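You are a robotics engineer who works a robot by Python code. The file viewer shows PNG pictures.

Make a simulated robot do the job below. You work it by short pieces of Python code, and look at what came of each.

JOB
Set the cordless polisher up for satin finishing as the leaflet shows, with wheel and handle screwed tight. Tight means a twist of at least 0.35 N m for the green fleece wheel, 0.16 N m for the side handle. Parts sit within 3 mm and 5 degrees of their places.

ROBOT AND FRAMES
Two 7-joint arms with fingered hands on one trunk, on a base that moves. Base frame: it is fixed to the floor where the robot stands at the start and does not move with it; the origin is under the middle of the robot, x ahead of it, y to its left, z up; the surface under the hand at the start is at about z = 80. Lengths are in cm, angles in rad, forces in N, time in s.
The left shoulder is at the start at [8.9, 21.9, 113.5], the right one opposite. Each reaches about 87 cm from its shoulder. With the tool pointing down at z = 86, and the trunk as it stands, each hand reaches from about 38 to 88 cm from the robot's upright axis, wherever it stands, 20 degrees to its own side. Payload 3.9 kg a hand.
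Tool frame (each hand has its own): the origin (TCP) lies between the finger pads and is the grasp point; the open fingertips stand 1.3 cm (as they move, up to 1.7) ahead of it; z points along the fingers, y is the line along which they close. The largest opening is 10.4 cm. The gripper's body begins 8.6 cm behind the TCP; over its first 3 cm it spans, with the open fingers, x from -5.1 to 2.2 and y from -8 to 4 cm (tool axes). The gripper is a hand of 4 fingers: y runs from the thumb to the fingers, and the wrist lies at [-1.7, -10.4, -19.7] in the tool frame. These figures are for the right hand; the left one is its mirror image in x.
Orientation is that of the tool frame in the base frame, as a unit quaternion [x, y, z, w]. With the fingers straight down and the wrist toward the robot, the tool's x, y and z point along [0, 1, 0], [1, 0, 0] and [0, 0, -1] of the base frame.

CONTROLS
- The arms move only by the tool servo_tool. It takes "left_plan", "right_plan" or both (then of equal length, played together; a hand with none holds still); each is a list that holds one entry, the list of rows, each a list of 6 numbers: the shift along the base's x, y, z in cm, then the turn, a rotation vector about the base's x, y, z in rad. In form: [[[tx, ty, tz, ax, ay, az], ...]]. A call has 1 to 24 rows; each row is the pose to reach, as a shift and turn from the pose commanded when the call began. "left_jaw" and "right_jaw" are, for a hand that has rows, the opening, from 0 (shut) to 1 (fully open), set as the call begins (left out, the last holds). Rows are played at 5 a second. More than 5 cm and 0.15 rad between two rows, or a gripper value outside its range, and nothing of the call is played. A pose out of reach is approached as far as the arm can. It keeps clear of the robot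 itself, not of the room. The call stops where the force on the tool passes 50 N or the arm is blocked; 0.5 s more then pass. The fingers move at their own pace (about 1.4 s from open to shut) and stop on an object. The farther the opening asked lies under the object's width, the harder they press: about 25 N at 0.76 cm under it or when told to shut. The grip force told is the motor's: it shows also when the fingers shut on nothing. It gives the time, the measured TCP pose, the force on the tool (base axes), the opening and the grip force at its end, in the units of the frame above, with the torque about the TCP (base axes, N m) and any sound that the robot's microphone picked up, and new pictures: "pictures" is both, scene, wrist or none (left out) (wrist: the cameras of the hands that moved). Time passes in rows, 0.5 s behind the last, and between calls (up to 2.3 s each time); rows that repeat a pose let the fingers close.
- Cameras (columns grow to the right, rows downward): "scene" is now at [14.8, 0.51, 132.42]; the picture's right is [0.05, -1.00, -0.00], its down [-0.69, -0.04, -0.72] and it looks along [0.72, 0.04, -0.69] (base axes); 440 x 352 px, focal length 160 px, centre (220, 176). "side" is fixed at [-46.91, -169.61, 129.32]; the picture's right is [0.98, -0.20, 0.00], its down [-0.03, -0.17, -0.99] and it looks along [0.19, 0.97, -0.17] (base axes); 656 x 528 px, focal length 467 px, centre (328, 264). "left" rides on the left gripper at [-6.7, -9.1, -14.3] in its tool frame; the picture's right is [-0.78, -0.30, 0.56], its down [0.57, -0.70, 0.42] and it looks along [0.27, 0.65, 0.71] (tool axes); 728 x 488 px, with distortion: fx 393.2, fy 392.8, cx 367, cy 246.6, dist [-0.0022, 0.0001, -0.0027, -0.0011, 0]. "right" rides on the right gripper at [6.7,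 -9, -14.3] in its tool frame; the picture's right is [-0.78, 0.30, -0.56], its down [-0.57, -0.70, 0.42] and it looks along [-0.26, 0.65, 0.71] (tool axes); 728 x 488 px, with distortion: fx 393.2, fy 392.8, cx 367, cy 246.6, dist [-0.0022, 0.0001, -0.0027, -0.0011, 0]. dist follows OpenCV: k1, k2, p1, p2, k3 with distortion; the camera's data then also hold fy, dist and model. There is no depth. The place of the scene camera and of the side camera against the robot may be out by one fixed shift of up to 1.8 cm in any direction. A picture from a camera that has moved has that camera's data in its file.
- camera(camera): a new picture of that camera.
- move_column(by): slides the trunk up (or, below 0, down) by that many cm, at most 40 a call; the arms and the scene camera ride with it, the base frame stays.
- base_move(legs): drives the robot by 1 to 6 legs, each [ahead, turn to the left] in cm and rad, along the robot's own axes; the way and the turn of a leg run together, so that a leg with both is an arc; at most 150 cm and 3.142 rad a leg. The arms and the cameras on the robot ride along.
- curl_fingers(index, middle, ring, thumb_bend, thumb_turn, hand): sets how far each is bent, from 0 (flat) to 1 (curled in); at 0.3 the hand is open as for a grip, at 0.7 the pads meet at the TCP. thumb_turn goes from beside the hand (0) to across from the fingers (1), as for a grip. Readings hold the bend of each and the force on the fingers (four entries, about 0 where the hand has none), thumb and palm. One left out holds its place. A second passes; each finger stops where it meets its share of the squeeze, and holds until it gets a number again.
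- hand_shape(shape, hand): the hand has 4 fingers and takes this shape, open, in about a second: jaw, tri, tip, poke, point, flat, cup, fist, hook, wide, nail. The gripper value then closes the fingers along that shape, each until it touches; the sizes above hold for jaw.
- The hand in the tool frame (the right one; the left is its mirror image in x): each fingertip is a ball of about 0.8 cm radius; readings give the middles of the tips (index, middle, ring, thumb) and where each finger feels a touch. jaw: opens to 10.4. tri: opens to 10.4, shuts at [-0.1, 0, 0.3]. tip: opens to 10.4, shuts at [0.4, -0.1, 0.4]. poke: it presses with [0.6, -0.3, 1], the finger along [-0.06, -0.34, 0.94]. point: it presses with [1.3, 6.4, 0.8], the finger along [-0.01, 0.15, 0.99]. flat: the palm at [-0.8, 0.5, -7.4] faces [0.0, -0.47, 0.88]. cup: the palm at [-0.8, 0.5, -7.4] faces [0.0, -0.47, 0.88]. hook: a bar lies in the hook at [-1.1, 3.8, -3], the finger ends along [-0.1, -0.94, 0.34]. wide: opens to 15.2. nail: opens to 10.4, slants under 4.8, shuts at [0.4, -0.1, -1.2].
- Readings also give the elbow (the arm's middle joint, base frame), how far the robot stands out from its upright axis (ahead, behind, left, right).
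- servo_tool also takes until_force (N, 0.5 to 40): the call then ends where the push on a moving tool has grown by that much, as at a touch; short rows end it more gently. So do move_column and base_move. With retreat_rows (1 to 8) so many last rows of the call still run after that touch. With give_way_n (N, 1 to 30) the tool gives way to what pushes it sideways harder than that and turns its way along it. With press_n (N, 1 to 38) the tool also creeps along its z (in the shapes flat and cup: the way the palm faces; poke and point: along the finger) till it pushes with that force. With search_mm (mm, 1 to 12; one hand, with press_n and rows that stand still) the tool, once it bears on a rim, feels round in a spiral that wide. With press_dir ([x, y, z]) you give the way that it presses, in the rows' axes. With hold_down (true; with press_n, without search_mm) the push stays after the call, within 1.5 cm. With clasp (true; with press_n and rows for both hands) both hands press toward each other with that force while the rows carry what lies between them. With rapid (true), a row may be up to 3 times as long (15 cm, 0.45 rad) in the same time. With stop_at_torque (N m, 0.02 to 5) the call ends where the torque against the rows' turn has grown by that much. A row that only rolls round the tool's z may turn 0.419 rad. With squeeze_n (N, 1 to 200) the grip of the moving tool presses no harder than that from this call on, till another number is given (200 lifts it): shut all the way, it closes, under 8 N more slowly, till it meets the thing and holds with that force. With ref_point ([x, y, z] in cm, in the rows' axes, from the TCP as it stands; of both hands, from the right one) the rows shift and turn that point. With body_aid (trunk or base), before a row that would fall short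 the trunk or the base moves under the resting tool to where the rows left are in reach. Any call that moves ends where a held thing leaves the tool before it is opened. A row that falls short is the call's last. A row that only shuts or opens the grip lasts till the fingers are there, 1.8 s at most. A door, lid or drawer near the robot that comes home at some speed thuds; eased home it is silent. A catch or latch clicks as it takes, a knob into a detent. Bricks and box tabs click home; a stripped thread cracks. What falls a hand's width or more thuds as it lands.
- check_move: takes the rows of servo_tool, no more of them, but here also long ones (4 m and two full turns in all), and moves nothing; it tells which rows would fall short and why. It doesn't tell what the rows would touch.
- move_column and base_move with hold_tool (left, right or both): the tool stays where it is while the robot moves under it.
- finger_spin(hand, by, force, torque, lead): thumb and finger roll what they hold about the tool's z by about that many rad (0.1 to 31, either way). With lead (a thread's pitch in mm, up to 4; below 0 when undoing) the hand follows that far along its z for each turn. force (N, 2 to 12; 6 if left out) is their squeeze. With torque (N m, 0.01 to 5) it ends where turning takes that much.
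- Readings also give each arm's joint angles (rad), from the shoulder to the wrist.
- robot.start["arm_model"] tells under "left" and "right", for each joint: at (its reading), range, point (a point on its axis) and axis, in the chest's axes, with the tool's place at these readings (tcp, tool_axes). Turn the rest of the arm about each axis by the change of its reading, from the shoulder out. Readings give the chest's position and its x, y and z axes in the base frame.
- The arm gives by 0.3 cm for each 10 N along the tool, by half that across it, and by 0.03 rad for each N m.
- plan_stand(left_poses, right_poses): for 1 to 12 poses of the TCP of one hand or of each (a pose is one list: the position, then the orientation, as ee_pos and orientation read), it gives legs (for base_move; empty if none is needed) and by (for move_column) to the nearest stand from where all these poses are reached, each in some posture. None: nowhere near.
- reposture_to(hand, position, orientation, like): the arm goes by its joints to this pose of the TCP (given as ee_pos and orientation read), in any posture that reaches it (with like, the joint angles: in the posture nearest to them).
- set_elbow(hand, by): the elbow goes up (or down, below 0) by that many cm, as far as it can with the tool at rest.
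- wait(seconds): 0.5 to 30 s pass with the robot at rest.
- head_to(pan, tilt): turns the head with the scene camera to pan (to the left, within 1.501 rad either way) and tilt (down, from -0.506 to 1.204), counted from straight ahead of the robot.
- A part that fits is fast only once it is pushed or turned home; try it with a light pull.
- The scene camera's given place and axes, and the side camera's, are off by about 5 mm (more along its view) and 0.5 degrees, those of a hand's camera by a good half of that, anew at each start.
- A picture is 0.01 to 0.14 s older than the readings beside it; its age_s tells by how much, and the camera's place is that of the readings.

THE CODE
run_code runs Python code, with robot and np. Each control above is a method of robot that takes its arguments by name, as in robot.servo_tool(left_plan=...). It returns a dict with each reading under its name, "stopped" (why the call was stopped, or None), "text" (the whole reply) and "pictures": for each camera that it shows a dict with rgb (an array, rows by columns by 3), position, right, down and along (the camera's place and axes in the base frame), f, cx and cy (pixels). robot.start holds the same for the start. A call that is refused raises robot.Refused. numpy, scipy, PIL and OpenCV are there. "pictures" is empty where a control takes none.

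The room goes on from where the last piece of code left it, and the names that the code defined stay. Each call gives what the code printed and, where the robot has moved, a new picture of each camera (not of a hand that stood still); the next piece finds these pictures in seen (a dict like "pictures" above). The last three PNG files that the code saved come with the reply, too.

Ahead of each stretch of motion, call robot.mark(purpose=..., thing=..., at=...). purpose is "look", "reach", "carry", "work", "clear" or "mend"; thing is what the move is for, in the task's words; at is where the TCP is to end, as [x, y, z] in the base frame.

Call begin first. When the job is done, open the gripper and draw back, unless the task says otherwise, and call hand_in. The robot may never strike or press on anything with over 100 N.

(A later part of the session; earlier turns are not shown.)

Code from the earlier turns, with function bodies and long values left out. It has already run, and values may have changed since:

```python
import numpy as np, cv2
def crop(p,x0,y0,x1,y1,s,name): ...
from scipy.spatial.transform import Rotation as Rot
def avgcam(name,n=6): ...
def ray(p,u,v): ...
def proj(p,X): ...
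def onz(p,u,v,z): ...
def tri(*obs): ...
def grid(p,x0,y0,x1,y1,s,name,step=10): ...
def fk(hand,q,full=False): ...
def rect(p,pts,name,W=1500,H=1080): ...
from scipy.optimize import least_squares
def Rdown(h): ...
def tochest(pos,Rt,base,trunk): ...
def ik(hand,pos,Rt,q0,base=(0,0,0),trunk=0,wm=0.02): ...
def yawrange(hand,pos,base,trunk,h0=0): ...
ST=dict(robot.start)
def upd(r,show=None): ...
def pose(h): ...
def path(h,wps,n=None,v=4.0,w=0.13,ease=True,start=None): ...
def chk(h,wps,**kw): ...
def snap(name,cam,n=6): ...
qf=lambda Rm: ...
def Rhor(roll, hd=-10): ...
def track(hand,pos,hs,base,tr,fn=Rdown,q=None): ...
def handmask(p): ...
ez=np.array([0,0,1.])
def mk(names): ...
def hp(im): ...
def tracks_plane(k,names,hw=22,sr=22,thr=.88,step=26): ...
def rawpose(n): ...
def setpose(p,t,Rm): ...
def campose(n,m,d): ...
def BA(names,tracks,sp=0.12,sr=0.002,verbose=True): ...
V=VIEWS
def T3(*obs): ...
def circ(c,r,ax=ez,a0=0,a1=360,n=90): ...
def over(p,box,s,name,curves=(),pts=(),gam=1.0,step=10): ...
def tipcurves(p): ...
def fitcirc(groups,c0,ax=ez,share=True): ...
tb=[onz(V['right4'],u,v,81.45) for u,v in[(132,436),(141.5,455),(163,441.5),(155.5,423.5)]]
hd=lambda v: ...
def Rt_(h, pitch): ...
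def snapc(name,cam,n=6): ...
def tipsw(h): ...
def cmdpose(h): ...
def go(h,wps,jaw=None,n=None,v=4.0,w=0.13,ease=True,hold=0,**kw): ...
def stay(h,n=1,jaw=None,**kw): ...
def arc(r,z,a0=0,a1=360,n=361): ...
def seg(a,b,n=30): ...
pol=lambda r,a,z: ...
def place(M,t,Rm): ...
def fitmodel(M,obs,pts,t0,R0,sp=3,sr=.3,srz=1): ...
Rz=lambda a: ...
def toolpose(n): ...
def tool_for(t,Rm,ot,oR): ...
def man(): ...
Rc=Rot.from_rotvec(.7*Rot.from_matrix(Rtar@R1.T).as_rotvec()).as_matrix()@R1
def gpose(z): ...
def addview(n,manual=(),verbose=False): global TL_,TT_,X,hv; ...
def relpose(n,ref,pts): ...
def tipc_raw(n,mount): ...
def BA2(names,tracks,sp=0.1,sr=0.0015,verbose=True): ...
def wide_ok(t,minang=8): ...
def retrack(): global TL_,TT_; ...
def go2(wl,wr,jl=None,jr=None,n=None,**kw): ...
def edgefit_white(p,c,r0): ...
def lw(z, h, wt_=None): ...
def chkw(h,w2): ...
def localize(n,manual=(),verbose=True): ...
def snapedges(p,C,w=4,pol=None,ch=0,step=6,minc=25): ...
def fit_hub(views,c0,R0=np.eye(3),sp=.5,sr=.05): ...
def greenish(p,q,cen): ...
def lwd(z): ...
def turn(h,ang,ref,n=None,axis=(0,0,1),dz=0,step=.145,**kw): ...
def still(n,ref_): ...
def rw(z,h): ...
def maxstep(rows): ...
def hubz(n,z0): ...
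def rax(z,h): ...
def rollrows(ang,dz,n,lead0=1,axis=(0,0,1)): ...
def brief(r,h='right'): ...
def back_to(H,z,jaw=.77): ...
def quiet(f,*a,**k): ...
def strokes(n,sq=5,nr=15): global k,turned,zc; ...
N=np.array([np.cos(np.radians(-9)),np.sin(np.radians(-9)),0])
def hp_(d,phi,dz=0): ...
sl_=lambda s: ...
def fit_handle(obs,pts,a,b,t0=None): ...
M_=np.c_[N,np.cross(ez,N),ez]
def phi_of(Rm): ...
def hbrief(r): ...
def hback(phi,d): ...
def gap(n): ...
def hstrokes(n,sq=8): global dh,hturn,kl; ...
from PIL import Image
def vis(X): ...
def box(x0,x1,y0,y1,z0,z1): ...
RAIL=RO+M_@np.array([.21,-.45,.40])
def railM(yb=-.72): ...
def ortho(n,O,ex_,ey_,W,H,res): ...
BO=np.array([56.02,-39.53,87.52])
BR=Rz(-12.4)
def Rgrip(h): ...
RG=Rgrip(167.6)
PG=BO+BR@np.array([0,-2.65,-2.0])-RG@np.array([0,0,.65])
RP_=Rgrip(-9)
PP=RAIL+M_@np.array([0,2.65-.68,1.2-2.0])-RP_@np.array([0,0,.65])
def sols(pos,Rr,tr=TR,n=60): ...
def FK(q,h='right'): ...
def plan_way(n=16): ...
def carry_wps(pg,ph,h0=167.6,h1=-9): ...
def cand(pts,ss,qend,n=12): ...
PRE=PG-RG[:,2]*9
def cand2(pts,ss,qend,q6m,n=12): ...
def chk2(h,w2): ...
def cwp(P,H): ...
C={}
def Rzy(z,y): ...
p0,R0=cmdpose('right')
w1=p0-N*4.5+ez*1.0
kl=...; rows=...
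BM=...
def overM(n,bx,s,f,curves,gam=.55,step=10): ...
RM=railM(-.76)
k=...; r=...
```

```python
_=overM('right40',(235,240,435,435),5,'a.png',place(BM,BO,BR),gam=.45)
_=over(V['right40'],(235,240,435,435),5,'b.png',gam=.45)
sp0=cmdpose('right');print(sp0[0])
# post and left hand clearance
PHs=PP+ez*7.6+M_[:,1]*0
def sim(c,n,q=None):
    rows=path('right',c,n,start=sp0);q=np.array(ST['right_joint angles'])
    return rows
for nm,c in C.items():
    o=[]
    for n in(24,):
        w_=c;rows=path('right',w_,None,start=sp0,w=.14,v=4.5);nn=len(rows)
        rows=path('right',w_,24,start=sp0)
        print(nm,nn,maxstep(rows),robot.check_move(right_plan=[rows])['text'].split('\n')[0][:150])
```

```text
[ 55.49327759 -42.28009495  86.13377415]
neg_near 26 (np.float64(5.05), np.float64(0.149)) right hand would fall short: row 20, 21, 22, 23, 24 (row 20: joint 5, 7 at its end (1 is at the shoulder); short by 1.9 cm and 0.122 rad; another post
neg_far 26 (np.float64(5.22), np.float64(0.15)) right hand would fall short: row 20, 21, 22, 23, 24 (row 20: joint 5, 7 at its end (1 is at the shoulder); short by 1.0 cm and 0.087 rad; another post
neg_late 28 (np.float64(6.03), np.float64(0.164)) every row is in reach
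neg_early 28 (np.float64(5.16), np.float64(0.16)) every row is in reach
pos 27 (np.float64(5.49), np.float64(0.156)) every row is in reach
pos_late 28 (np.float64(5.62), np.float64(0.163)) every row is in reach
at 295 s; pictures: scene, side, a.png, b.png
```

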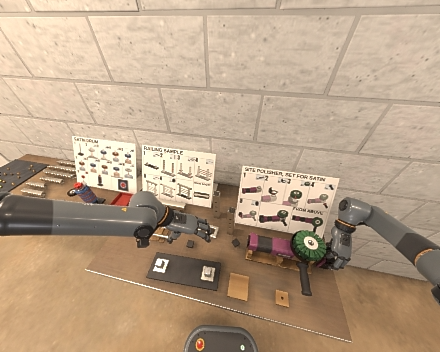

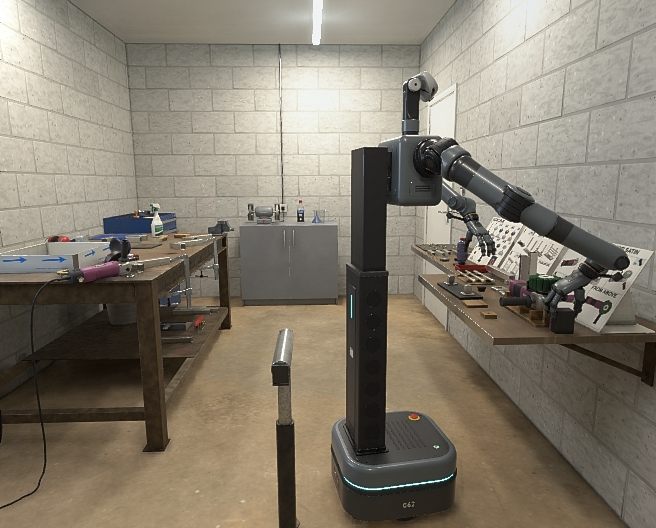

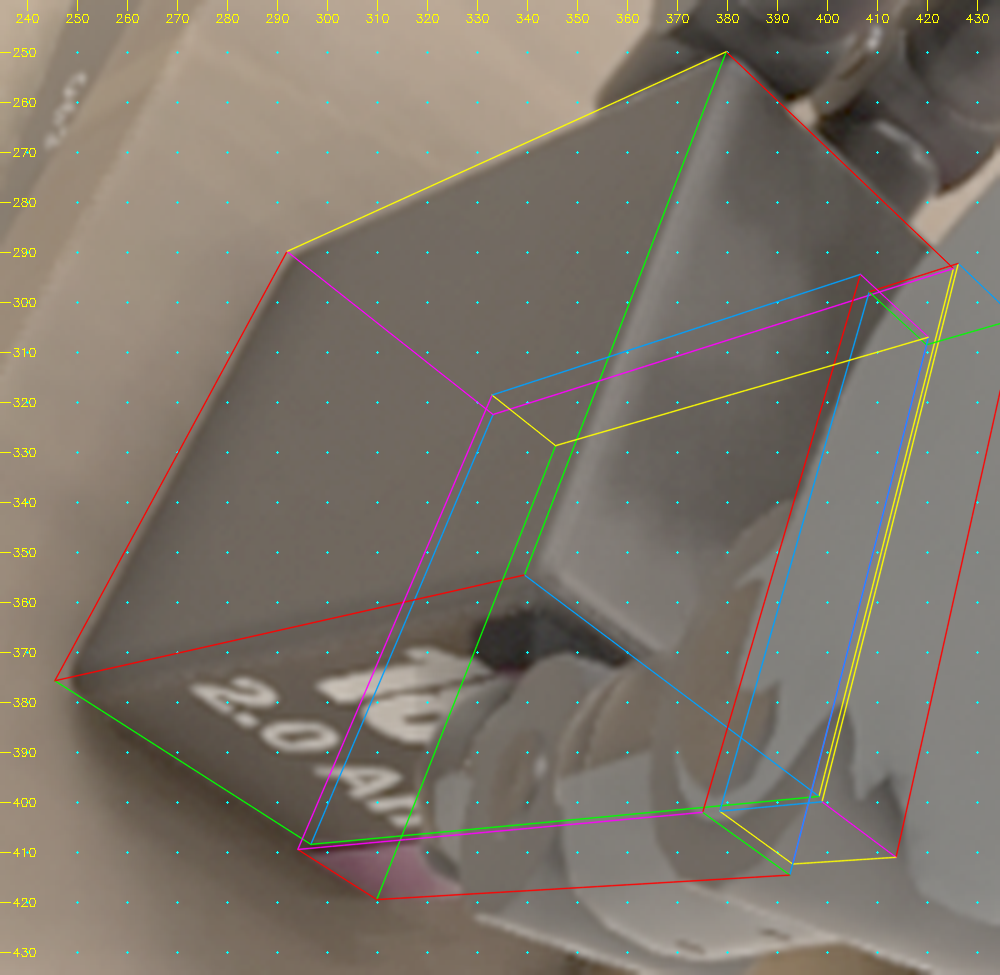

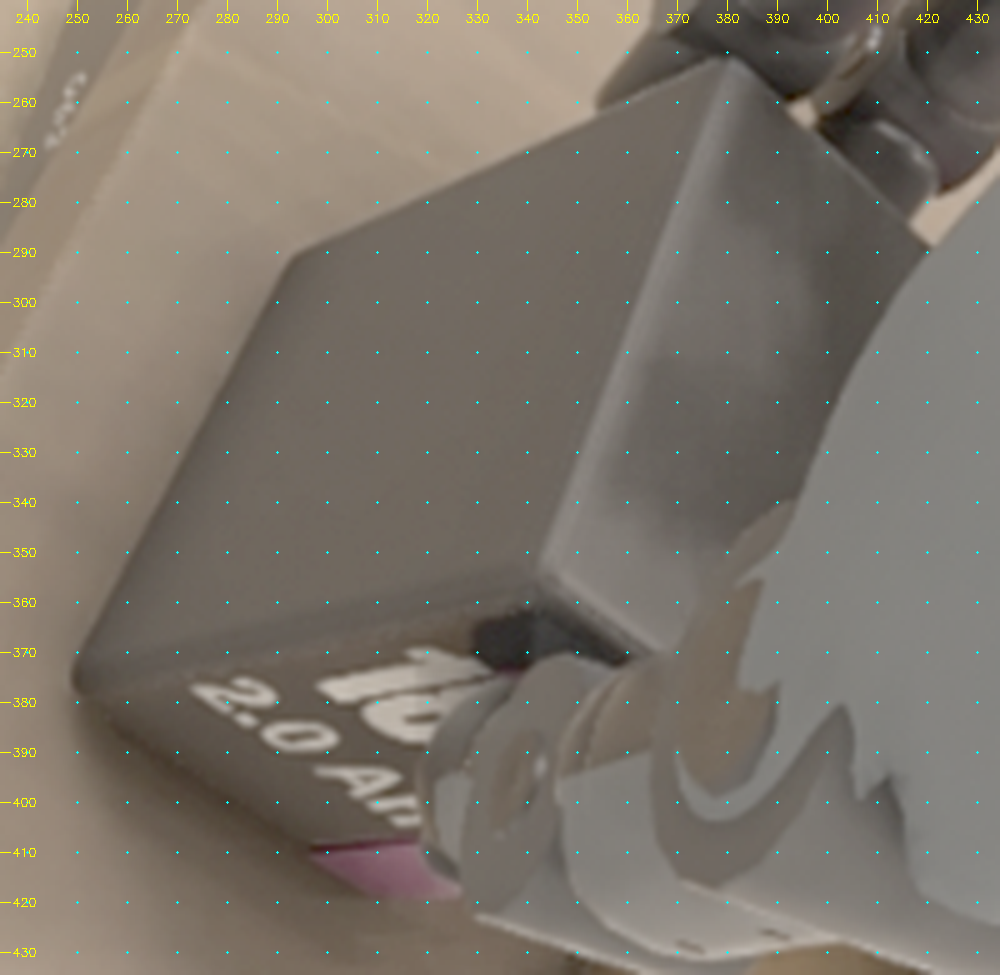

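```python
pr,Rr_=cmdpose('right')
tB=Rr_.T@(BO-pr);RB=Rr_.T@BR;print(tB.round(2))
BRT=Rz(171)
def tool_for(zabove,dL=0,dN=0,Rb=None):
    Rb=BRT if Rb is None else Rb
    o=RAIL+M_@np.array([dN,-.695+dL,7.45+zabove]);Rt=Rb@RB.T;return o-Rt@tB,Rt
PHV,RHV=tool_for(1.1);print(PHV,hd(RHV[:,1]))
def Rturn(a):return Rz(a)@Rr_
c1=[(pr+[0,-.4,6],Rr_),(np.array([54.7,-42.6,99]),Rturn(6)),(np.array([54,-39.5,104]),Rturn(24))]
c2=[(np.array([53.5,-32,104.8]),Rturn(62)),(np.array([54,-22,103.3]),Rturn(110)),(np.array([57,-12,100.3]),Rturn(160)),(PHV,RHV)]
LW=[(np.array([43,21,97.5]),Rdown(-63))]
sp0=cmdpose('right')
r1=path('right',c1,9,start=sp0);r2=path('right',c2,23,start=c1[-1]);print(maxstep(r1),maxstep(r2))
def absrows(rows,st):return [(st[0]+np.array(r_[:3]),Rot.from_rotvec(r_[3:]).as_matrix()@st[1]) for r_ in rows]
allw=absrows(r1,sp0)[::2]+absrows(r2,c1[-1])[::2]+[tool_for(-6.3)]
print(len(allw),chk2('right',allw))
go2(LW,c1,n=9,check=True)
```

```text
[-2.99  0.09 -0.89]
[59.69099422 -7.58726208 97.56377415] -9.314543385681457
(np.float64(3.4), np.float64(0.102)) (np.float64(1.9), np.float64(0.131))
18 every row is in reach
9 every row is in reach
left fingertips at the last pose, as now bent (base frame): [[45.0, 14.4, 97.9], [47.1, 15.4, 97.7], [49.3, 16.6, 98.1], [39.9, 27.2, 98.0]]
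right fingertips at the last pose, as now bent (base frame): [[50.8, -41.1, 103.5], [50.4, -39.0, 103.8], [54.3, -37.4, 110.2], [57.3, -38.8, 103.7]]
at 295 s; pictures: scene, side
```

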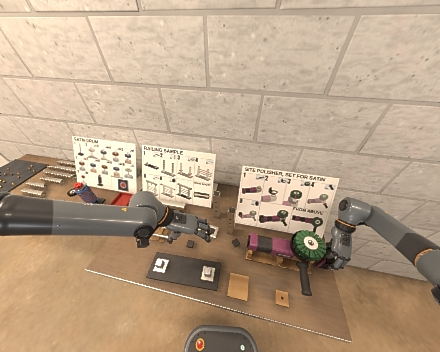

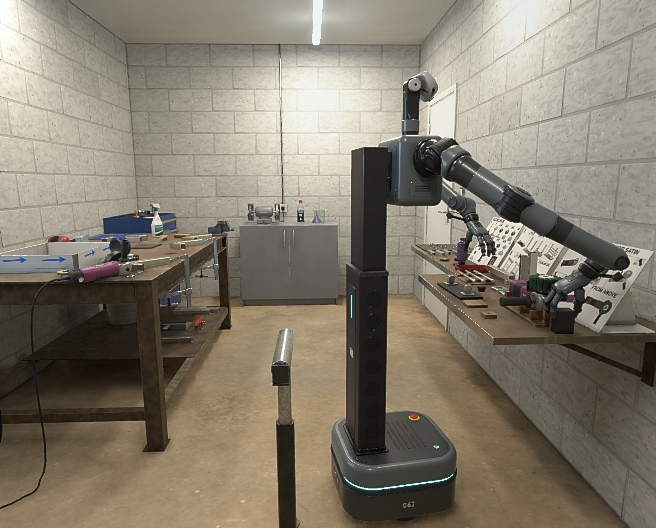

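```python
c1=[(pr+[0,-.5,6],Rr_),(np.array([54.7,-43,99]),Rturn(6)),(np.array([54,-41,104]),Rturn(24))]
robot.mark(purpose="carry",thing="battery",at=[float(x) for x in PHV])
r=go2(LW,c1,n=9)
if not r['stopped'] and r['right_grasp_force']>15:
    k+=1;snapc('right%d'%k,'right',4);kl+=1;snapc('left%d'%kl,'left',6)
    sp0=cmdpose('right');rows=path('right',c2,23,start=sp0);t1=robot.check_move(right_plan=[rows])['text'].split('\n')[0];print(maxstep(rows),t1)
    if t1.startswith('every'):
        r=upd(robot.servo_tool(right_plan=[rows]),'right')
        k+=1;snapc('right%d'%k,'right',8);kl+=1;snapc('left%d'%kl,'left',8)
print(k,kl)
Image.fromarray(V['left%d'%kl]['rgb'].astype('uint8')).save('l.png')
```

```text
left pos [43.   20.97 97.57] y [ 0.448 -0.894 -0.001] z [-0.004 -0.001 -1.   ] F [-0.4, -0.3, -1.1] T [0.02, -0.02, 0.01] open 12.1 grip 0.1 ff [0.0, 0.0, 0.1, 0.1, 0.1, 0.0]
   tips [[-1.28, 6.83, -0.36], [1.12, 6.92, -0.19], [3.65, 6.73, -0.57], [0.03, -6.93, -0.4]] q [0.628, 1.81, -1.689, 2.51, 0.37, -0.162, 0.414] elbow [23.85, 50.97, 140.94]
right pos [ 53.97 -41.08 103.94] y [-0.98  -0.197  0.009] z [-0.042  0.163 -0.986] F [0.3, -0.5, -3.1] T [-0.05, 0.0, -0.02] open 4.91 grip 22.0 ff [10.5, 10.0, 0.0, 0.1, 20.5, 0.0]
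   tips [[0.99, 3.45, 0.42], [-1.08, 3.39, 0.39], [-2.98, -0.47, -6.42], [0.07, -3.46, 0.35]] q [0.707, 1.384, -0.983, 1.398, -1.484, 1.915, -0.101] elbow [32.98, -48.79, 133.73]
   stopped: None | t 297.6 base [12.45, 0.27, -0.004] chest [13.26, -0.02, 136.31]
    ["left joints allow a turn about the tool's z of: [0.0, 0.0]", "right joints allow a turn about the tool's z of: [3.142, -2.618]"]
(np.float64(1.9), np.float64(0.131)) every row is in reach
right pos [59.73 -7.28 97.62] y [ 0.986 -0.165 -0.007] z [-0.035 -0.171 -0.985] F [-0.2, -0.1, -3.2] T [0.02, 0.0, -0.01] open 4.89 grip 21.5 ff [10.4, 10.0, 0.0, 0.0, 20.3, 0.0]
   tips [[0.99, 3.45, 0.42], [-1.08, 3.39, 0.39], [-2.98, -0.41, -6.42], [0.07, -3.46, 0.35]] q [1.41, 0.749, -1.723, 1.904, -2.393, 1.381, -1.349] elbow [49.2, -32.59, 136.24]
   stopped: None | t 302.6 base [12.45, 0.27, -0.004] chest [13.26, 0.02, 136.26]
    ["right joints allow a turn about the tool's z of: [5.061, -1.047]"]
42 30
at 303 s; pictures: scene, right, left, side, l.png
```

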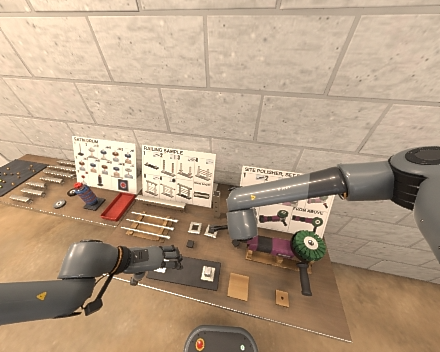

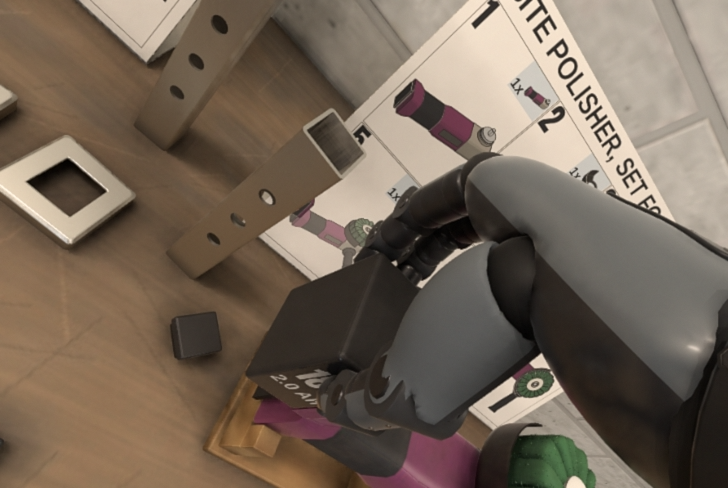

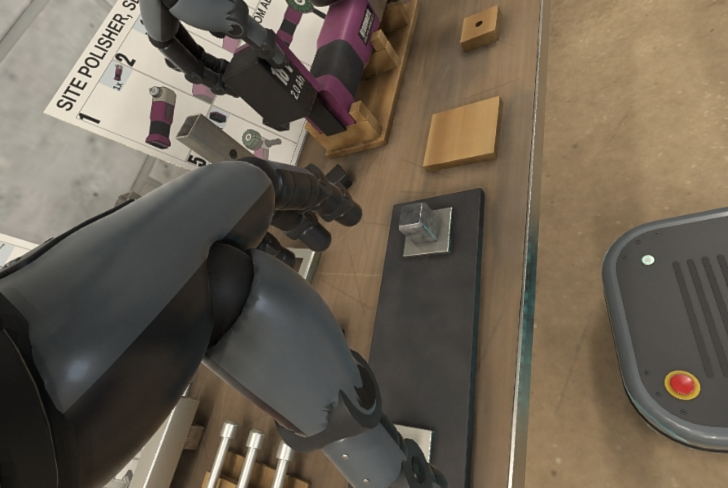

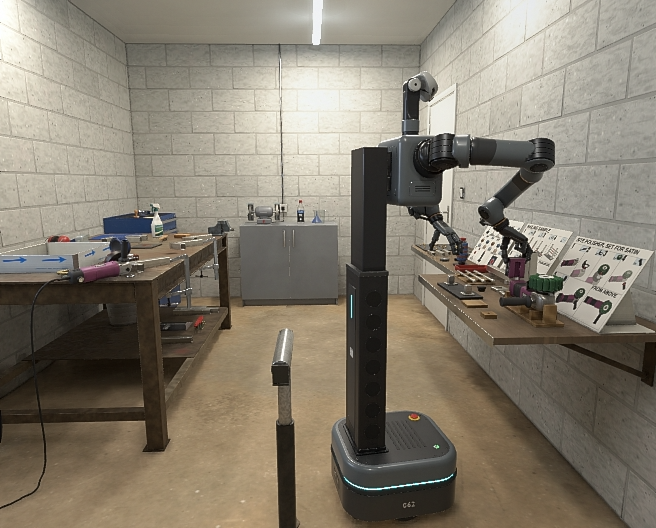

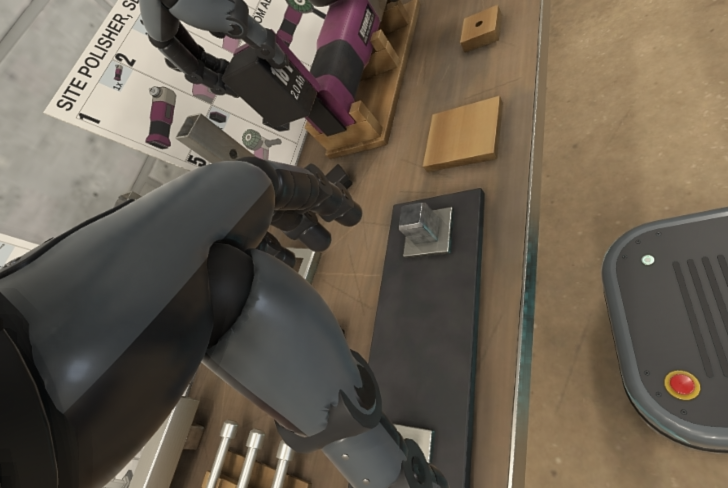

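```python
localize('right42');localize('left30')
pc,Rc=toolpose('right42');print(pc,cmdpose('right')[0],pose('right')[0])
tb=pc+Rc@tB;Rb=Rc@RB
def BMv(t,Rm):
    c=lambda *a:np.array(a,float)
    P=lambda L:np.vstack([seg(L[i],L[i+1]) for i in range(len(L)-1)])
    M={'back':P([c(-2.8,-4.44,-7.5),c(2.8,-4.44,-7.5),c(2.8,-4.44,-.05),c(-2.8,-4.44,-.05),c(-2.8,-4.44,-7.5)]),
       'side':P([c(2.8,-4.44,-7.5),c(2.8,-1.15,-7.5),c(2.8,-1.15,-.05),c(2.8,-4.44,-.05)]),
       'pink':P([c(2.95,-1.15,-1.2),c(2.95,-1.15,-7.4),c(2.95,0,-7.4),c(2.95,0,-1.2)]),
       'top':P([c(-2.8,-4.44,-.05),c(-2.8,-.97,-.05)])}
    return place(M,t,Rm)
_=overM('right42',(235,240,435,450),5,'a.png',BMv(tb,Rb)+place(RM,RAIL,M_),gam=.45)
_=overM('left30',(215,30,365,150),7,'b.png',BMv(tb,Rb)+place(RM,RAIL,M_),gam=.45)
_=over(V['right42'],(235,240,435,450),5,'c.png',gam=.45)
```

```text
Traceback (most recent call last):
  File "code106", line 1, in <module>
    localize('right42');localize('left30')
    ~~~~~~~~^^^^^^^^^^^
  File "code47", line 4, in localize
    mk([n]);pts=[]
    ~~^^^^^
  File "code12", line 24, in mk
    for k,pl in planes.items():ORT[n,k]=ortho(VIEWS[n],*pl)
                                        ~~~~~^^^^^^^^^^^^^^
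  File "code90", line 6, in ortho
    uv=proj(V[n],P.reshape(-1,3)).reshape(H,W,2).astype(np.float32)
            ~^^^
TypeError: unhashable type: 'dict'
at 303 s; pictures: none, as the robot has not moved
```

```python
import linecache
src=''.join(linecache.getlines('code12'));exec(src[src.index('def ortho'):src.index('def handmask')])
localize('right42');localize('left30')
pc,Rc=toolpose('right42');print(pc,cmdpose('right')[0],pose('right')[0])
tb=pc+Rc@tB;Rb=Rc@RB
def BMd():
    c=lambda *a:np.array(a,float)
    P=lambda L:np.vstack([seg(L[i],L[i+1]) for i in range(len(L)-1)])
    return {'back':P([c(-2.8,-4.44,-7.5),c(2.8,-4.44,-7.5),c(2.8,-4.44,-.05),c(-2.8,-4.44,-.05),c(-2.8,-4.44,-7.5)]),
       'side':P([c(2.8,-4.44,-7.5),c(2.8,-1.15,-7.5),c(2.8,-1.15,-.05),c(2.8,-4.44,-.05)]),
       'pink':P([c(2.95,-1.15,-1.2),c(2.95,-1.15,-7.4),c(2.95,0,-7.4),c(2.95,0,-1.2)]),
       'top':P([c(-2.8,-4.44,-.05),c(-2.8,-.97,-.05)])}
BMv=lambda t,Rm:place(BMd(),t,Rm)
_=overM('right42',(235,240,435,450),5,'a.png',BMv(tb,Rb)+place(RM,RAIL,M_),gam=.45)
_=overM('left30',(215,30,365,150),7,'b.png',BMv(tb,Rb)+place(RM,RAIL,M_),gam=.45)
_=over(V['right42'],(235,240,435,450),5,'c.png',gam=.45)
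```

```text
d [ 0.162 -0.009 -0.065  0.001  0.002 -0.001]
right42 55 pts, med err 0.11
d [ 0.009  0.076 -0.04   0.001  0.    -0.001]
left30 73 pts, med err 0.07
[59.82681866 -7.39137925 97.62699908] [59.61696497 -7.64894259 97.57941094] [59.73 -7.28 97.62]
at 303 s; pictures: scene, side, a.png, b.png, c.png
```

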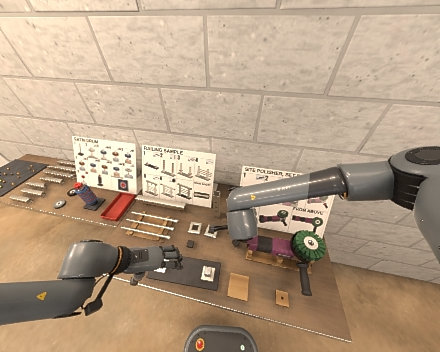

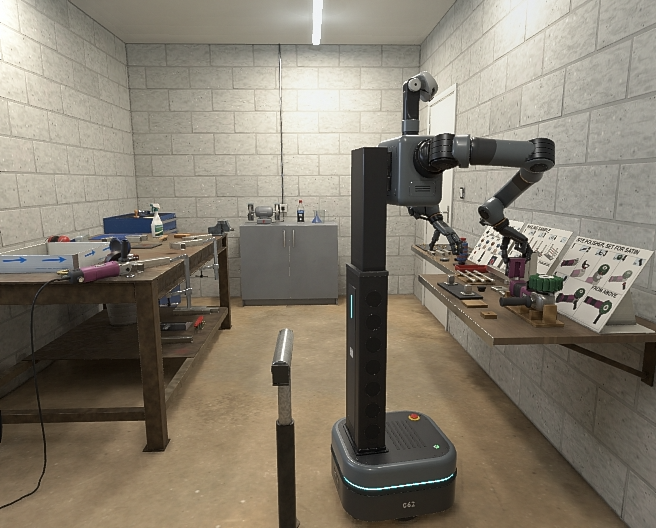

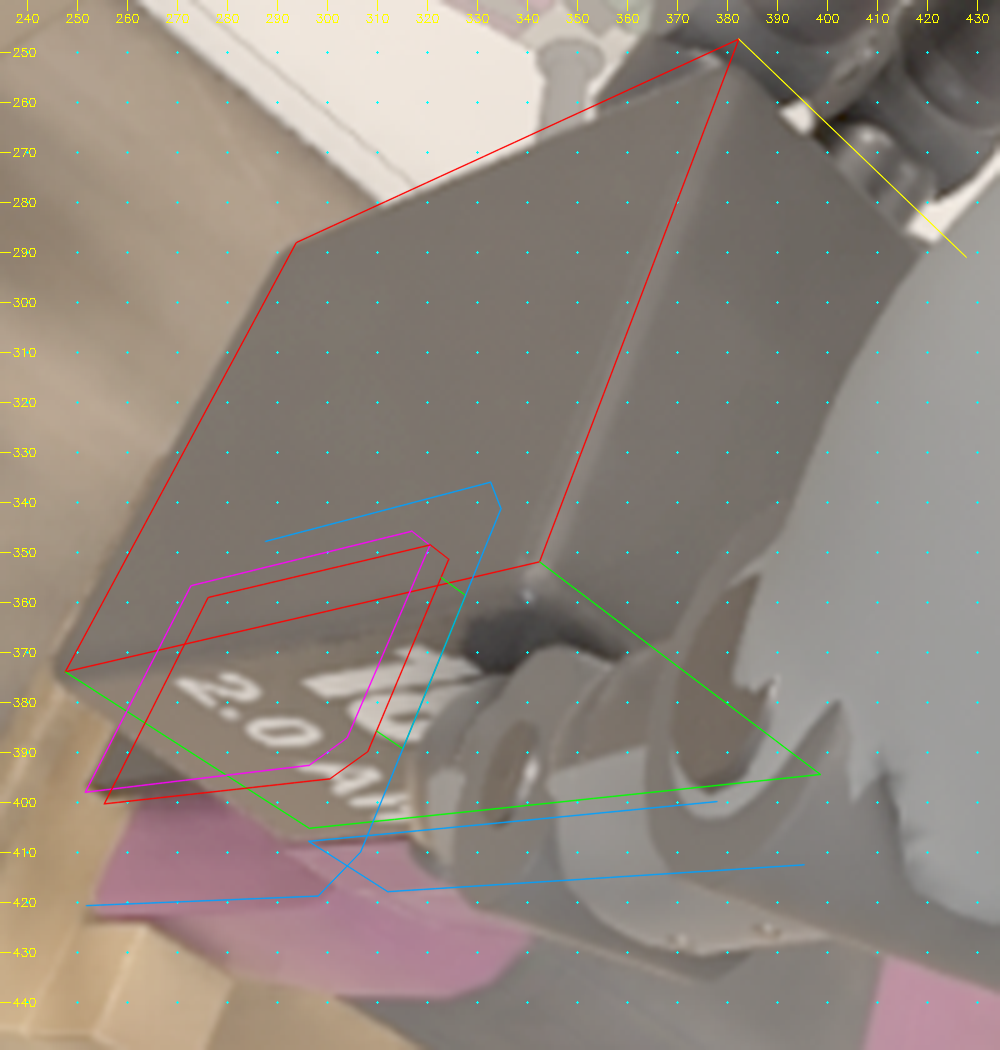

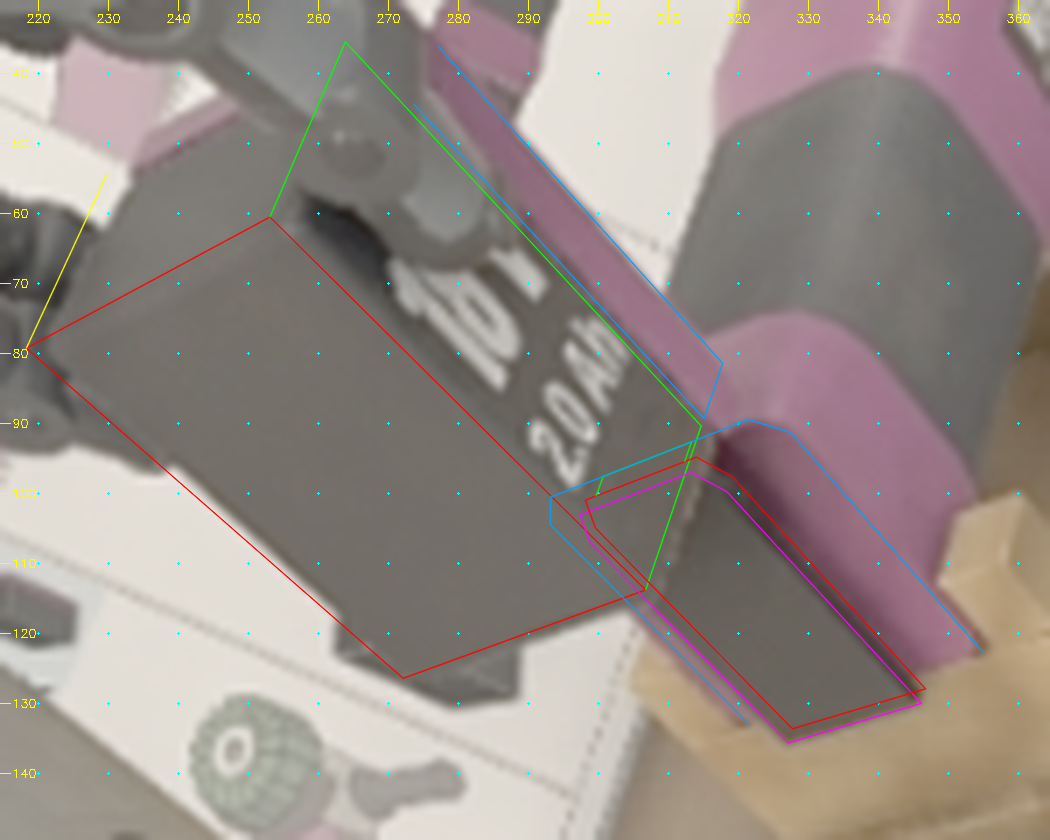

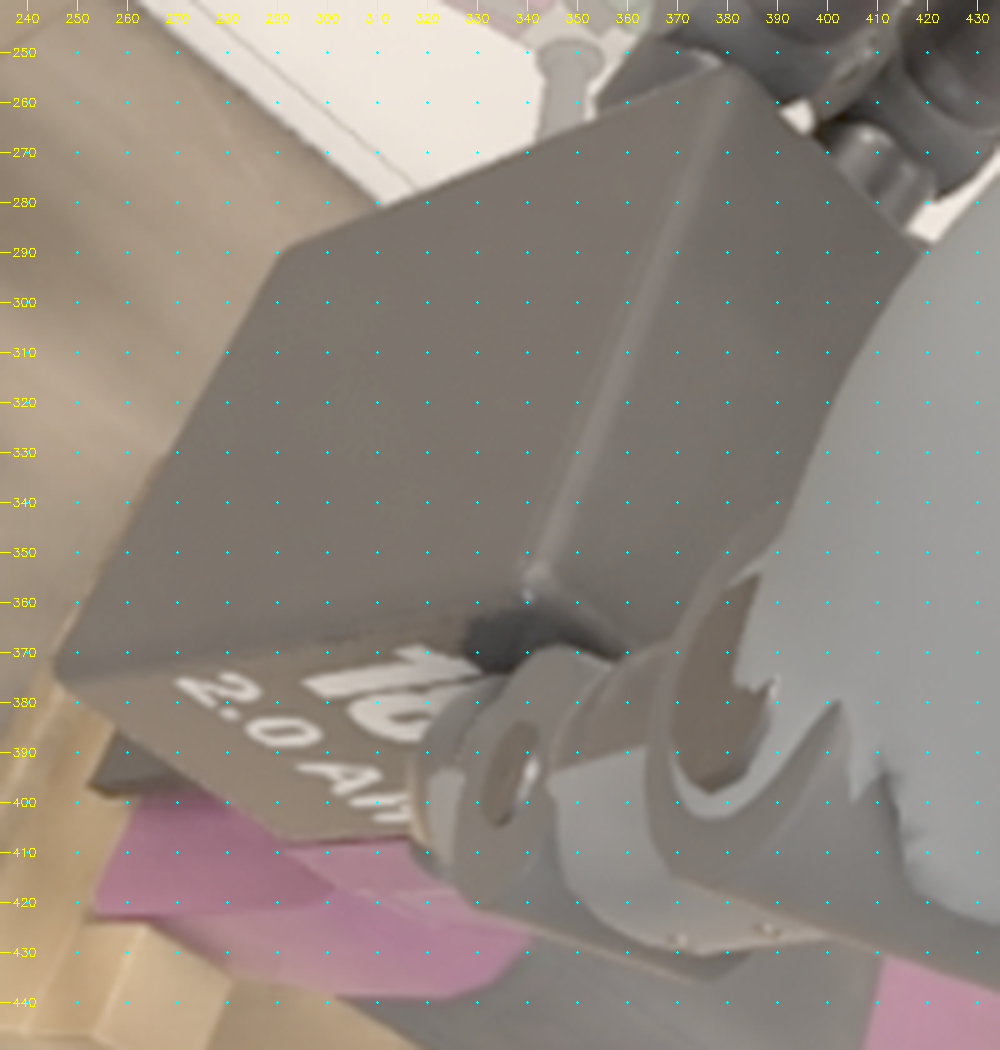

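```python
from scipy.spatial import ConvexHull
from scipy.ndimage import map_coordinates,gaussian_filter
def bverts(dm):
    a,yb,zb,zt,c=dm[:5];out=[]
    for sx in(-1,1):
        for z,sz in((zb,-1),(zt,1)):
            out+=[[sx*a,yb+c,z-sz*c],[sx*(a-c),yb,z-sz*c],[sx*(a-c),yb+c,z],[sx*a,-1.2,z-sz*c],[sx*(a-c),-1.2,z]]
    return np.array(out)
def edges(dm,n,t,Rm):
    X=bverts(dm);uv=proj(V[n],X@Rm.T+t);h=ConvexHull(uv).vertices;E=[]
    for i in range(len(h)):
        A,B=h[i],h[(i+1)%len(h)]
        if X[A,1]>-1.3 and X[B,1]>-1.3 or np.linalg.norm(X[A]-X[B])<1:continue
        E.append((A,B))
    return E
def pverts(dm):
    w,yi,zb=dm[5:8]
    return np.array([[sx*w,y,z] for sx in(-1,1) for y in(yi,0) for z in(zb,-1.2)])
def allv(dm):return np.r_[bverts(dm),pverts(dm)]
def pedges(n,t,Rm):
    cam=Rm.T@(V[n]['position']-t);o=24 if cam[0]>0 else 20
    E=[(o,o+1),(o,o+2)]
    if cam[1]<0:E.append((o+2,o+3))
    return E
GI={}
def measure(n,dm,t,Rm,sr=4,thr=2.5,skip=None):
    if n not in GI:GI[n]=np.stack([gaussian_filter(255*(V[n]['rgb'][...,c]/255.)**.7,.6) for c in range(3)])
    X=allv(dm);out=[];Xw=X@Rm.T+t
    for A,B in edges(dm,n,t,Rm)+pedges(n,t,Rm):
        a,b=proj(V[n],Xw[[A,B]]);L=np.linalg.norm(b-a);d=(b-a)/L;nn=np.array([-d[1],d[0]]);m=max(2,int(L/5))
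        for s in(np.arange(m)+.5)/m*.84+.08:
            c=proj(V[n],Xw[A]+(Xw[B]-Xw[A])*s)[0];o=np.arange(-sr-1,sr+1.01,.25)
            if skip and skip(c):continue
            pr_=np.mean([[map_coordinates(GI[n][ch],[c[1]+o*nn[1]+e*d[1],c[0]+o*nn[0]+e*d[0]],order=3 if False else 1) for ch in range(3)] for e in(-1.5,-.5,.5,1.5)],0)
            g=np.linalg.norm(pr_[:,4:]-pr_[:,:-4],axis=0)/1.73;oo=o[2:-2];i=g.argmax()
            if g[i]<thr or i<3 or i>len(g)-4:continue
            w=np.clip(g[max(0,i-5):i+6]-.6*g[i],0,None);e=(oo[max(0,i-5):i+6]*w).sum()/w.sum()
            out.append((n,A,B,s,nn,c+e*nn))
    return out
def resid(ms,dm,t,Rm):
    Xw=allv(dm)@Rm.T+t;out=[]
    for n in dict.fromkeys(m[0] for m in ms):
        mm=[m for m in ms if m[0]==n];P=np.array([Xw[m[1]]+(Xw[m[2]]-Xw[m[1]])*m[3] for m in mm])
        out+=list(((proj(V[n],P)-np.array([m[5] for m in mm]))*np.array([m[4] for m in mm])).sum(1))
    return np.array(out)
def inpoly(P):
    P=np.array(P,np.float32);return lambda c:cv2.pointPolygonTest(P,(float(c[0]),float(c[1])),False)>=0
SK={'right40':inpoly([[316,430],[316,380],[340,365],[385,340],[415,285],[460,285],[460,430]]),'right39':inpoly([[303,445],[303,415],[325,405],[345,445]])}
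SK['right42']=SK['right40']
dm=np.array([2.8,-4.44,-7.5,-.05,.2,2.95,-1.15,-7.4]);bv=['right39','right40','right19','right15','left9','left8','right36','right20','right32']
tt,RR=BO.copy(),BR.copy();sh={n:np.zeros(3) for n in bv}
for it in range(3):
    ms={n:measure(n,dm,tt+sh[n],RR,sr=4 if it==0 else 2.5,skip=SK.get(n)) for n in bv}
    def f(x):
        d=x[:8];Rm=Rz(x[11]);out=[]
        for j,n in enumerate(bv):
            e=resid(ms[n],d,x[8:11]+x[12+3*j:15+3*j],Rm)/.3;out+=list(e*np.sqrt(np.log1p(e*e+1e-9)/(e*e+1e-9)))
        return np.r_[out,x[12:]/.05,(d-[2.8,-4.44,-7.5,-.05,.2,2.95,-1.15,-7.4])/.15,(d[3]+.05)/.01]
    x=least_squares(f,np.r_[dm,tt,hd(RR[:,0]),np.concatenate([sh[n] for n in bv])],x_scale=.1).x
    dm=x[:8];tt=x[8:11];RR=Rz(x[11]);sh={n:x[12+3*j:15+3*j] for j,n in enumerate(bv)}
    print(dm.round(3),tt.round(2),round(x[11],2))
for n in bv:
    e=resid(ms[n],dm,tt+sh[n],RR);print(n,len(e),np.median(np.abs(e)).round(2),(np.abs(e)<.7).mean().round(2),sh[n].round(2))
```

```text
[ 2.85  -4.542 -7.596 -0.049  0.18   2.91  -1.099 -7.511] [ 56.08 -39.49  87.61] -12.64
[ 2.846 -4.543 -7.59  -0.049  0.154  2.9   -1.105 -7.502] [ 56.09 -39.48  87.61] -12.65
[ 2.847 -4.541 -7.59  -0.049  0.154  2.9   -1.103 -7.491] [ 56.09 -39.49  87.61] -12.65
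right39 61 0.07 0.98 [-0.    0.06 -0.01]
right40 60 0.14 0.87 [-0.    0.01  0.11]
right19 42 0.08 0.98 [-0.01  0.04  0.02]
right15 40 0.06 0.98 [-0.07 -0.03 -0.05]
left9 52 0.06 0.98 [-0.07  0.02 -0.05]
left8 49 0.05 0.98 [-0.06  0.04 -0.05]
right36 49 0.07 0.96 [ 0.03 -0.04  0.03]
right20 47 0.06 0.96 [ 0.12 -0.07 -0.02]
right32 55 0.09 0.91 [ 0.07 -0.04  0.01]
at 303 s; pictures: none, as the robot has not moved
```

```python
def fitbat(views,t,Rm,verbose=True):
    t=t.copy();Rm=Rm.copy()
    for it in range(4):
        ms=sum([measure(n,dm,t,Rm,sr=(5 if it==0 else 2)*(1 if n.startswith('right') else .6),thr=2.,skip=SK.get(n)) for n in views],[])
        def f(x):
            e=resid(ms,dm,t+x[:3],Rot.from_rotvec(x[3:]).as_matrix()@Rm)/.25;return np.r_[e*np.sqrt(np.log1p(e*e+1e-9)/(e*e+1e-9)),x[:3]/.5,x[3:]/.05]
        s=least_squares(f,np.zeros(6),x_scale=[.1]*3+[.02]*3);x=s.x;t=t+x[:3];Rm=Rot.from_rotvec(x[3:]).as_matrix()@Rm
    for n in views:
        e=resid([m for m in ms if m[0]==n],dm,t,Rm);print(n,len(e),np.median(np.abs(e)).round(2),(np.abs(e)<.7).mean().round(2))
    rel(t,Rm);return t,Rm
def rel(t,Rm):
    print('lip bottom vs rail (N,L,z)',(M_.T@(t+Rm@[0,0,dm[7]]-RAIL)).round(2),'top',(M_.T@(t-RAIL)).round(2),'rot err deg (N,L,z)',np.degrees(M_.T@Rot.from_matrix(Rm@BRT.T).as_rotvec()).round(2))
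SK['left30']=inpoly([[200,20],[275,20],[275,50],[240,58],[225,75],[215,85],[200,85]])
t0_=tb+Rb@(BR.T@(tt-BO))-[0,0,.1]
tb1,Rb1=fitbat(['right42','left30'],t0_,Rb)
_=fitbat(['right42'],tb1,Rb1);_=fitbat(['left30'],tb1,Rb1)
def bcur(n,t,Rm):
    Xw=allv(dm)@Rm.T+t;return [seg(Xw[A],Xw[B]) for A,B in edges(dm,n,t,Rm)+pedges(n,t,Rm)]
_=overM('right42',(235,240,435,450),5,'a.png',bcur('right42',tb1,Rb1)+place(RM,RAIL,M_),gam=.45)
_=overM('left30',(255,55,365,145),10,'b.png',bcur('left30',tb1,Rb1)+place(RM,RAIL,M_),gam=.45)
_=over(V['left30'],(255,55,365,145),10,'c.png',gam=.45)
```

```text
right42 62 0.19 0.9
left30 39 0.31 0.82
lip bottom vs rail (N,L,z) [-0.18 -0.44  1.01] top [-0.14 -0.5   8.5 ] rot err deg (N,L,z) [ 0.48  0.31 -1.39]
right42 63 0.16 0.9
lip bottom vs rail (N,L,z) [-0.19 -0.42  1.04] top [-0.17 -0.5   8.54] rot err deg (N,L,z) [ 0.6   0.19 -1.51]
left30 37 0.09 0.92
lip bottom vs rail (N,L,z) [ 0.58 -0.96  0.75] top [ 0.25 -0.75  8.23] rot err deg (N,L,z) [-1.69 -2.49  2.63]
at 303 s; pictures: a.png, b.png, c.png
```

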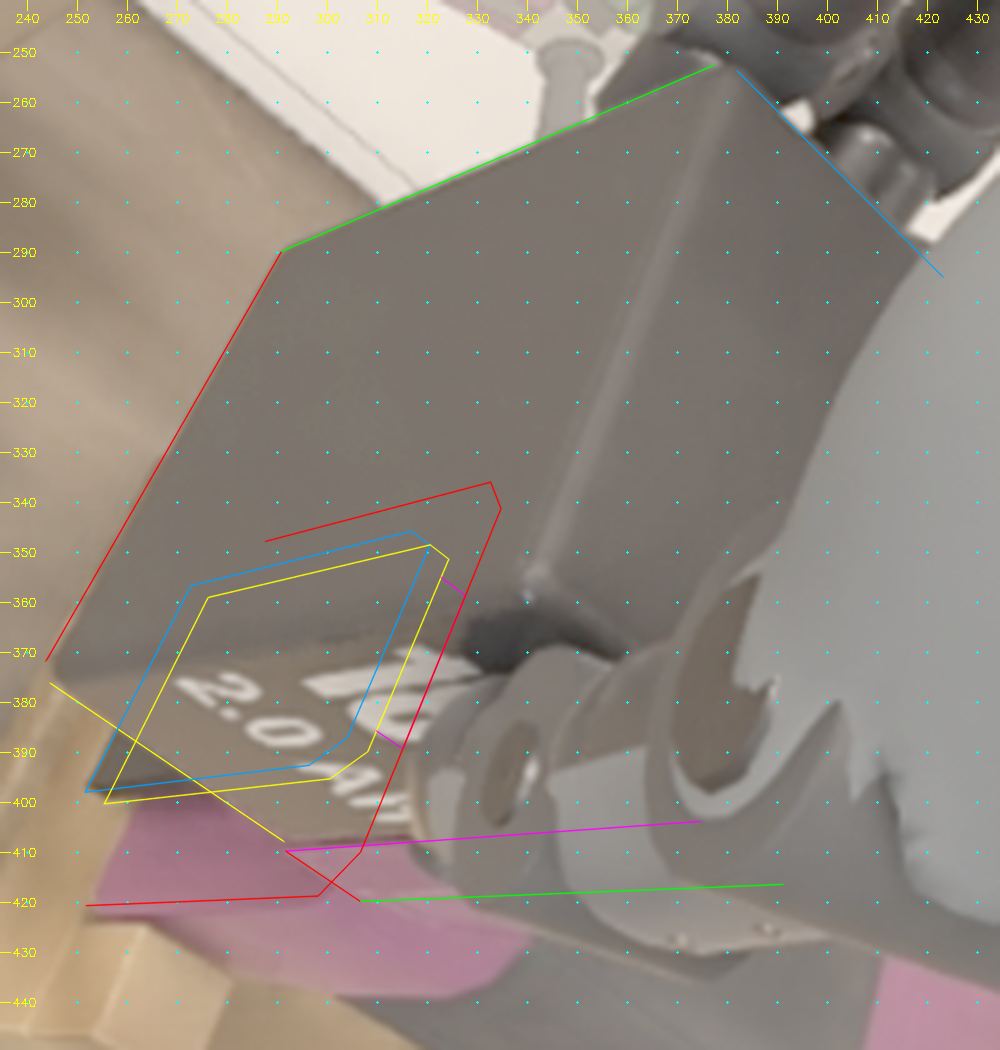

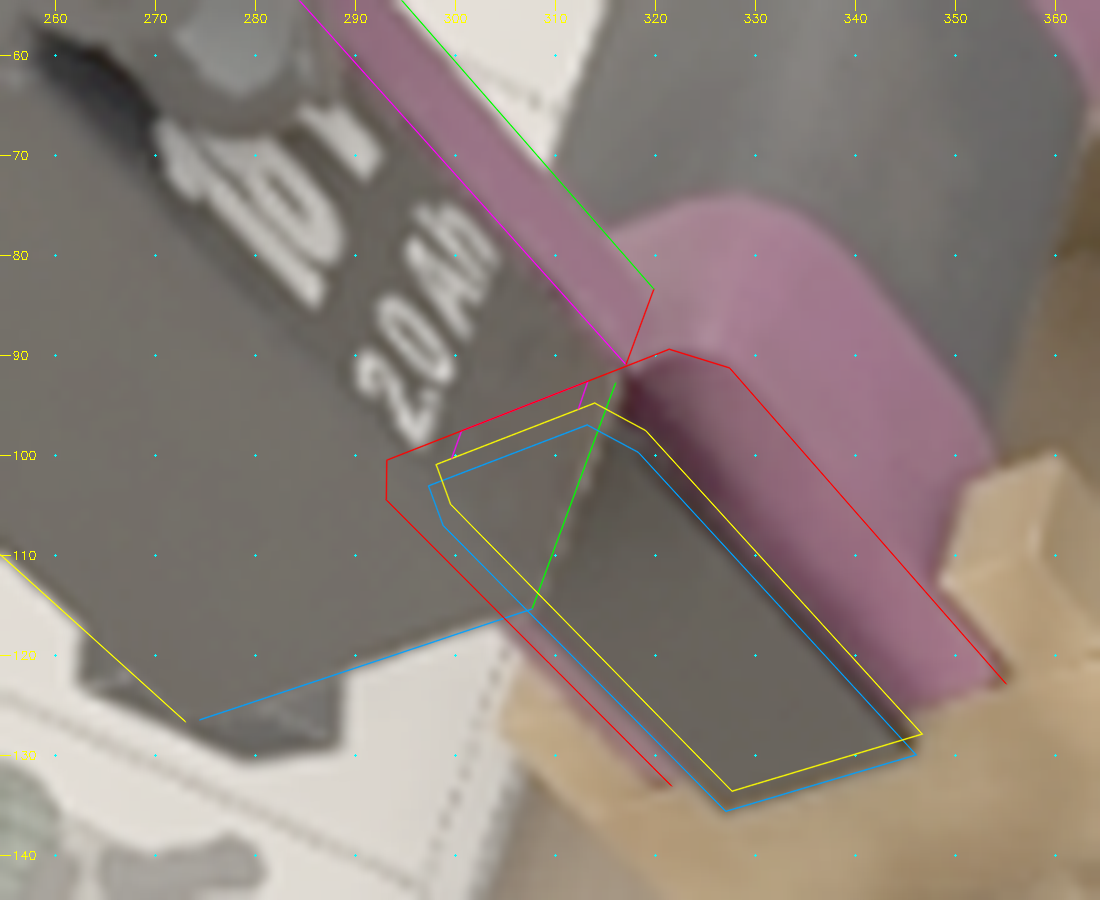

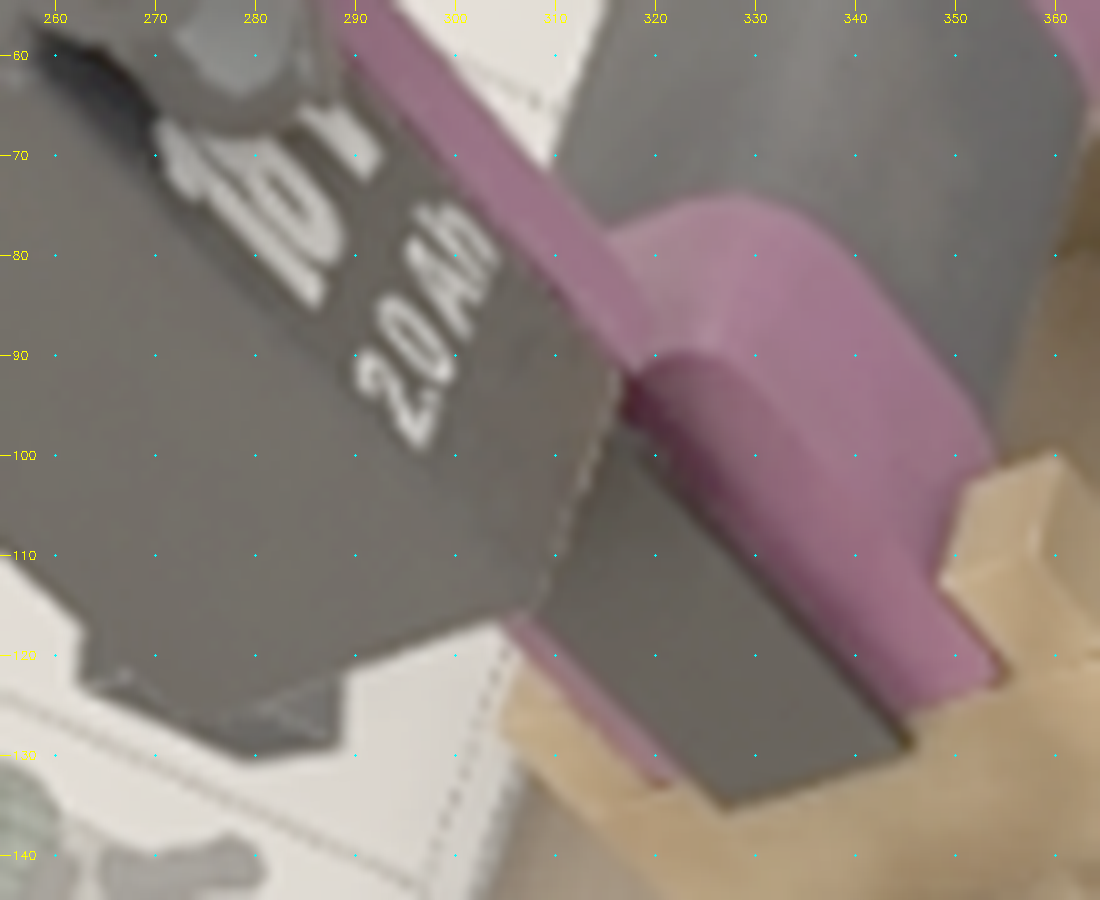

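```python
def lab(n,t,Rm,res=.025):
    O=t+Rm@np.array([dm[0]+.01,-4.8,0]);im,_=ortho(V[n],O,Rm[:,1],-Rm[:,2],200,320,res);return im
ims=[lab(n,tt+sh[n],RR) for n in('right39','right40','right19','right20')]+[lab(n,tb1,Rb1) for n in('right42','left30')]
im=np.hstack(ims);im=(255*(im/255.)**.5).astype('uint8')
for y in range(0,320,40):im[y,::4]=(0,255,255)
for x in range(0,im.shape[1],40):im[::4,x]=(0,255,255)
Image.fromarray(im).save('a.png')
```

```text
at 303 s; pictures: a.png
```

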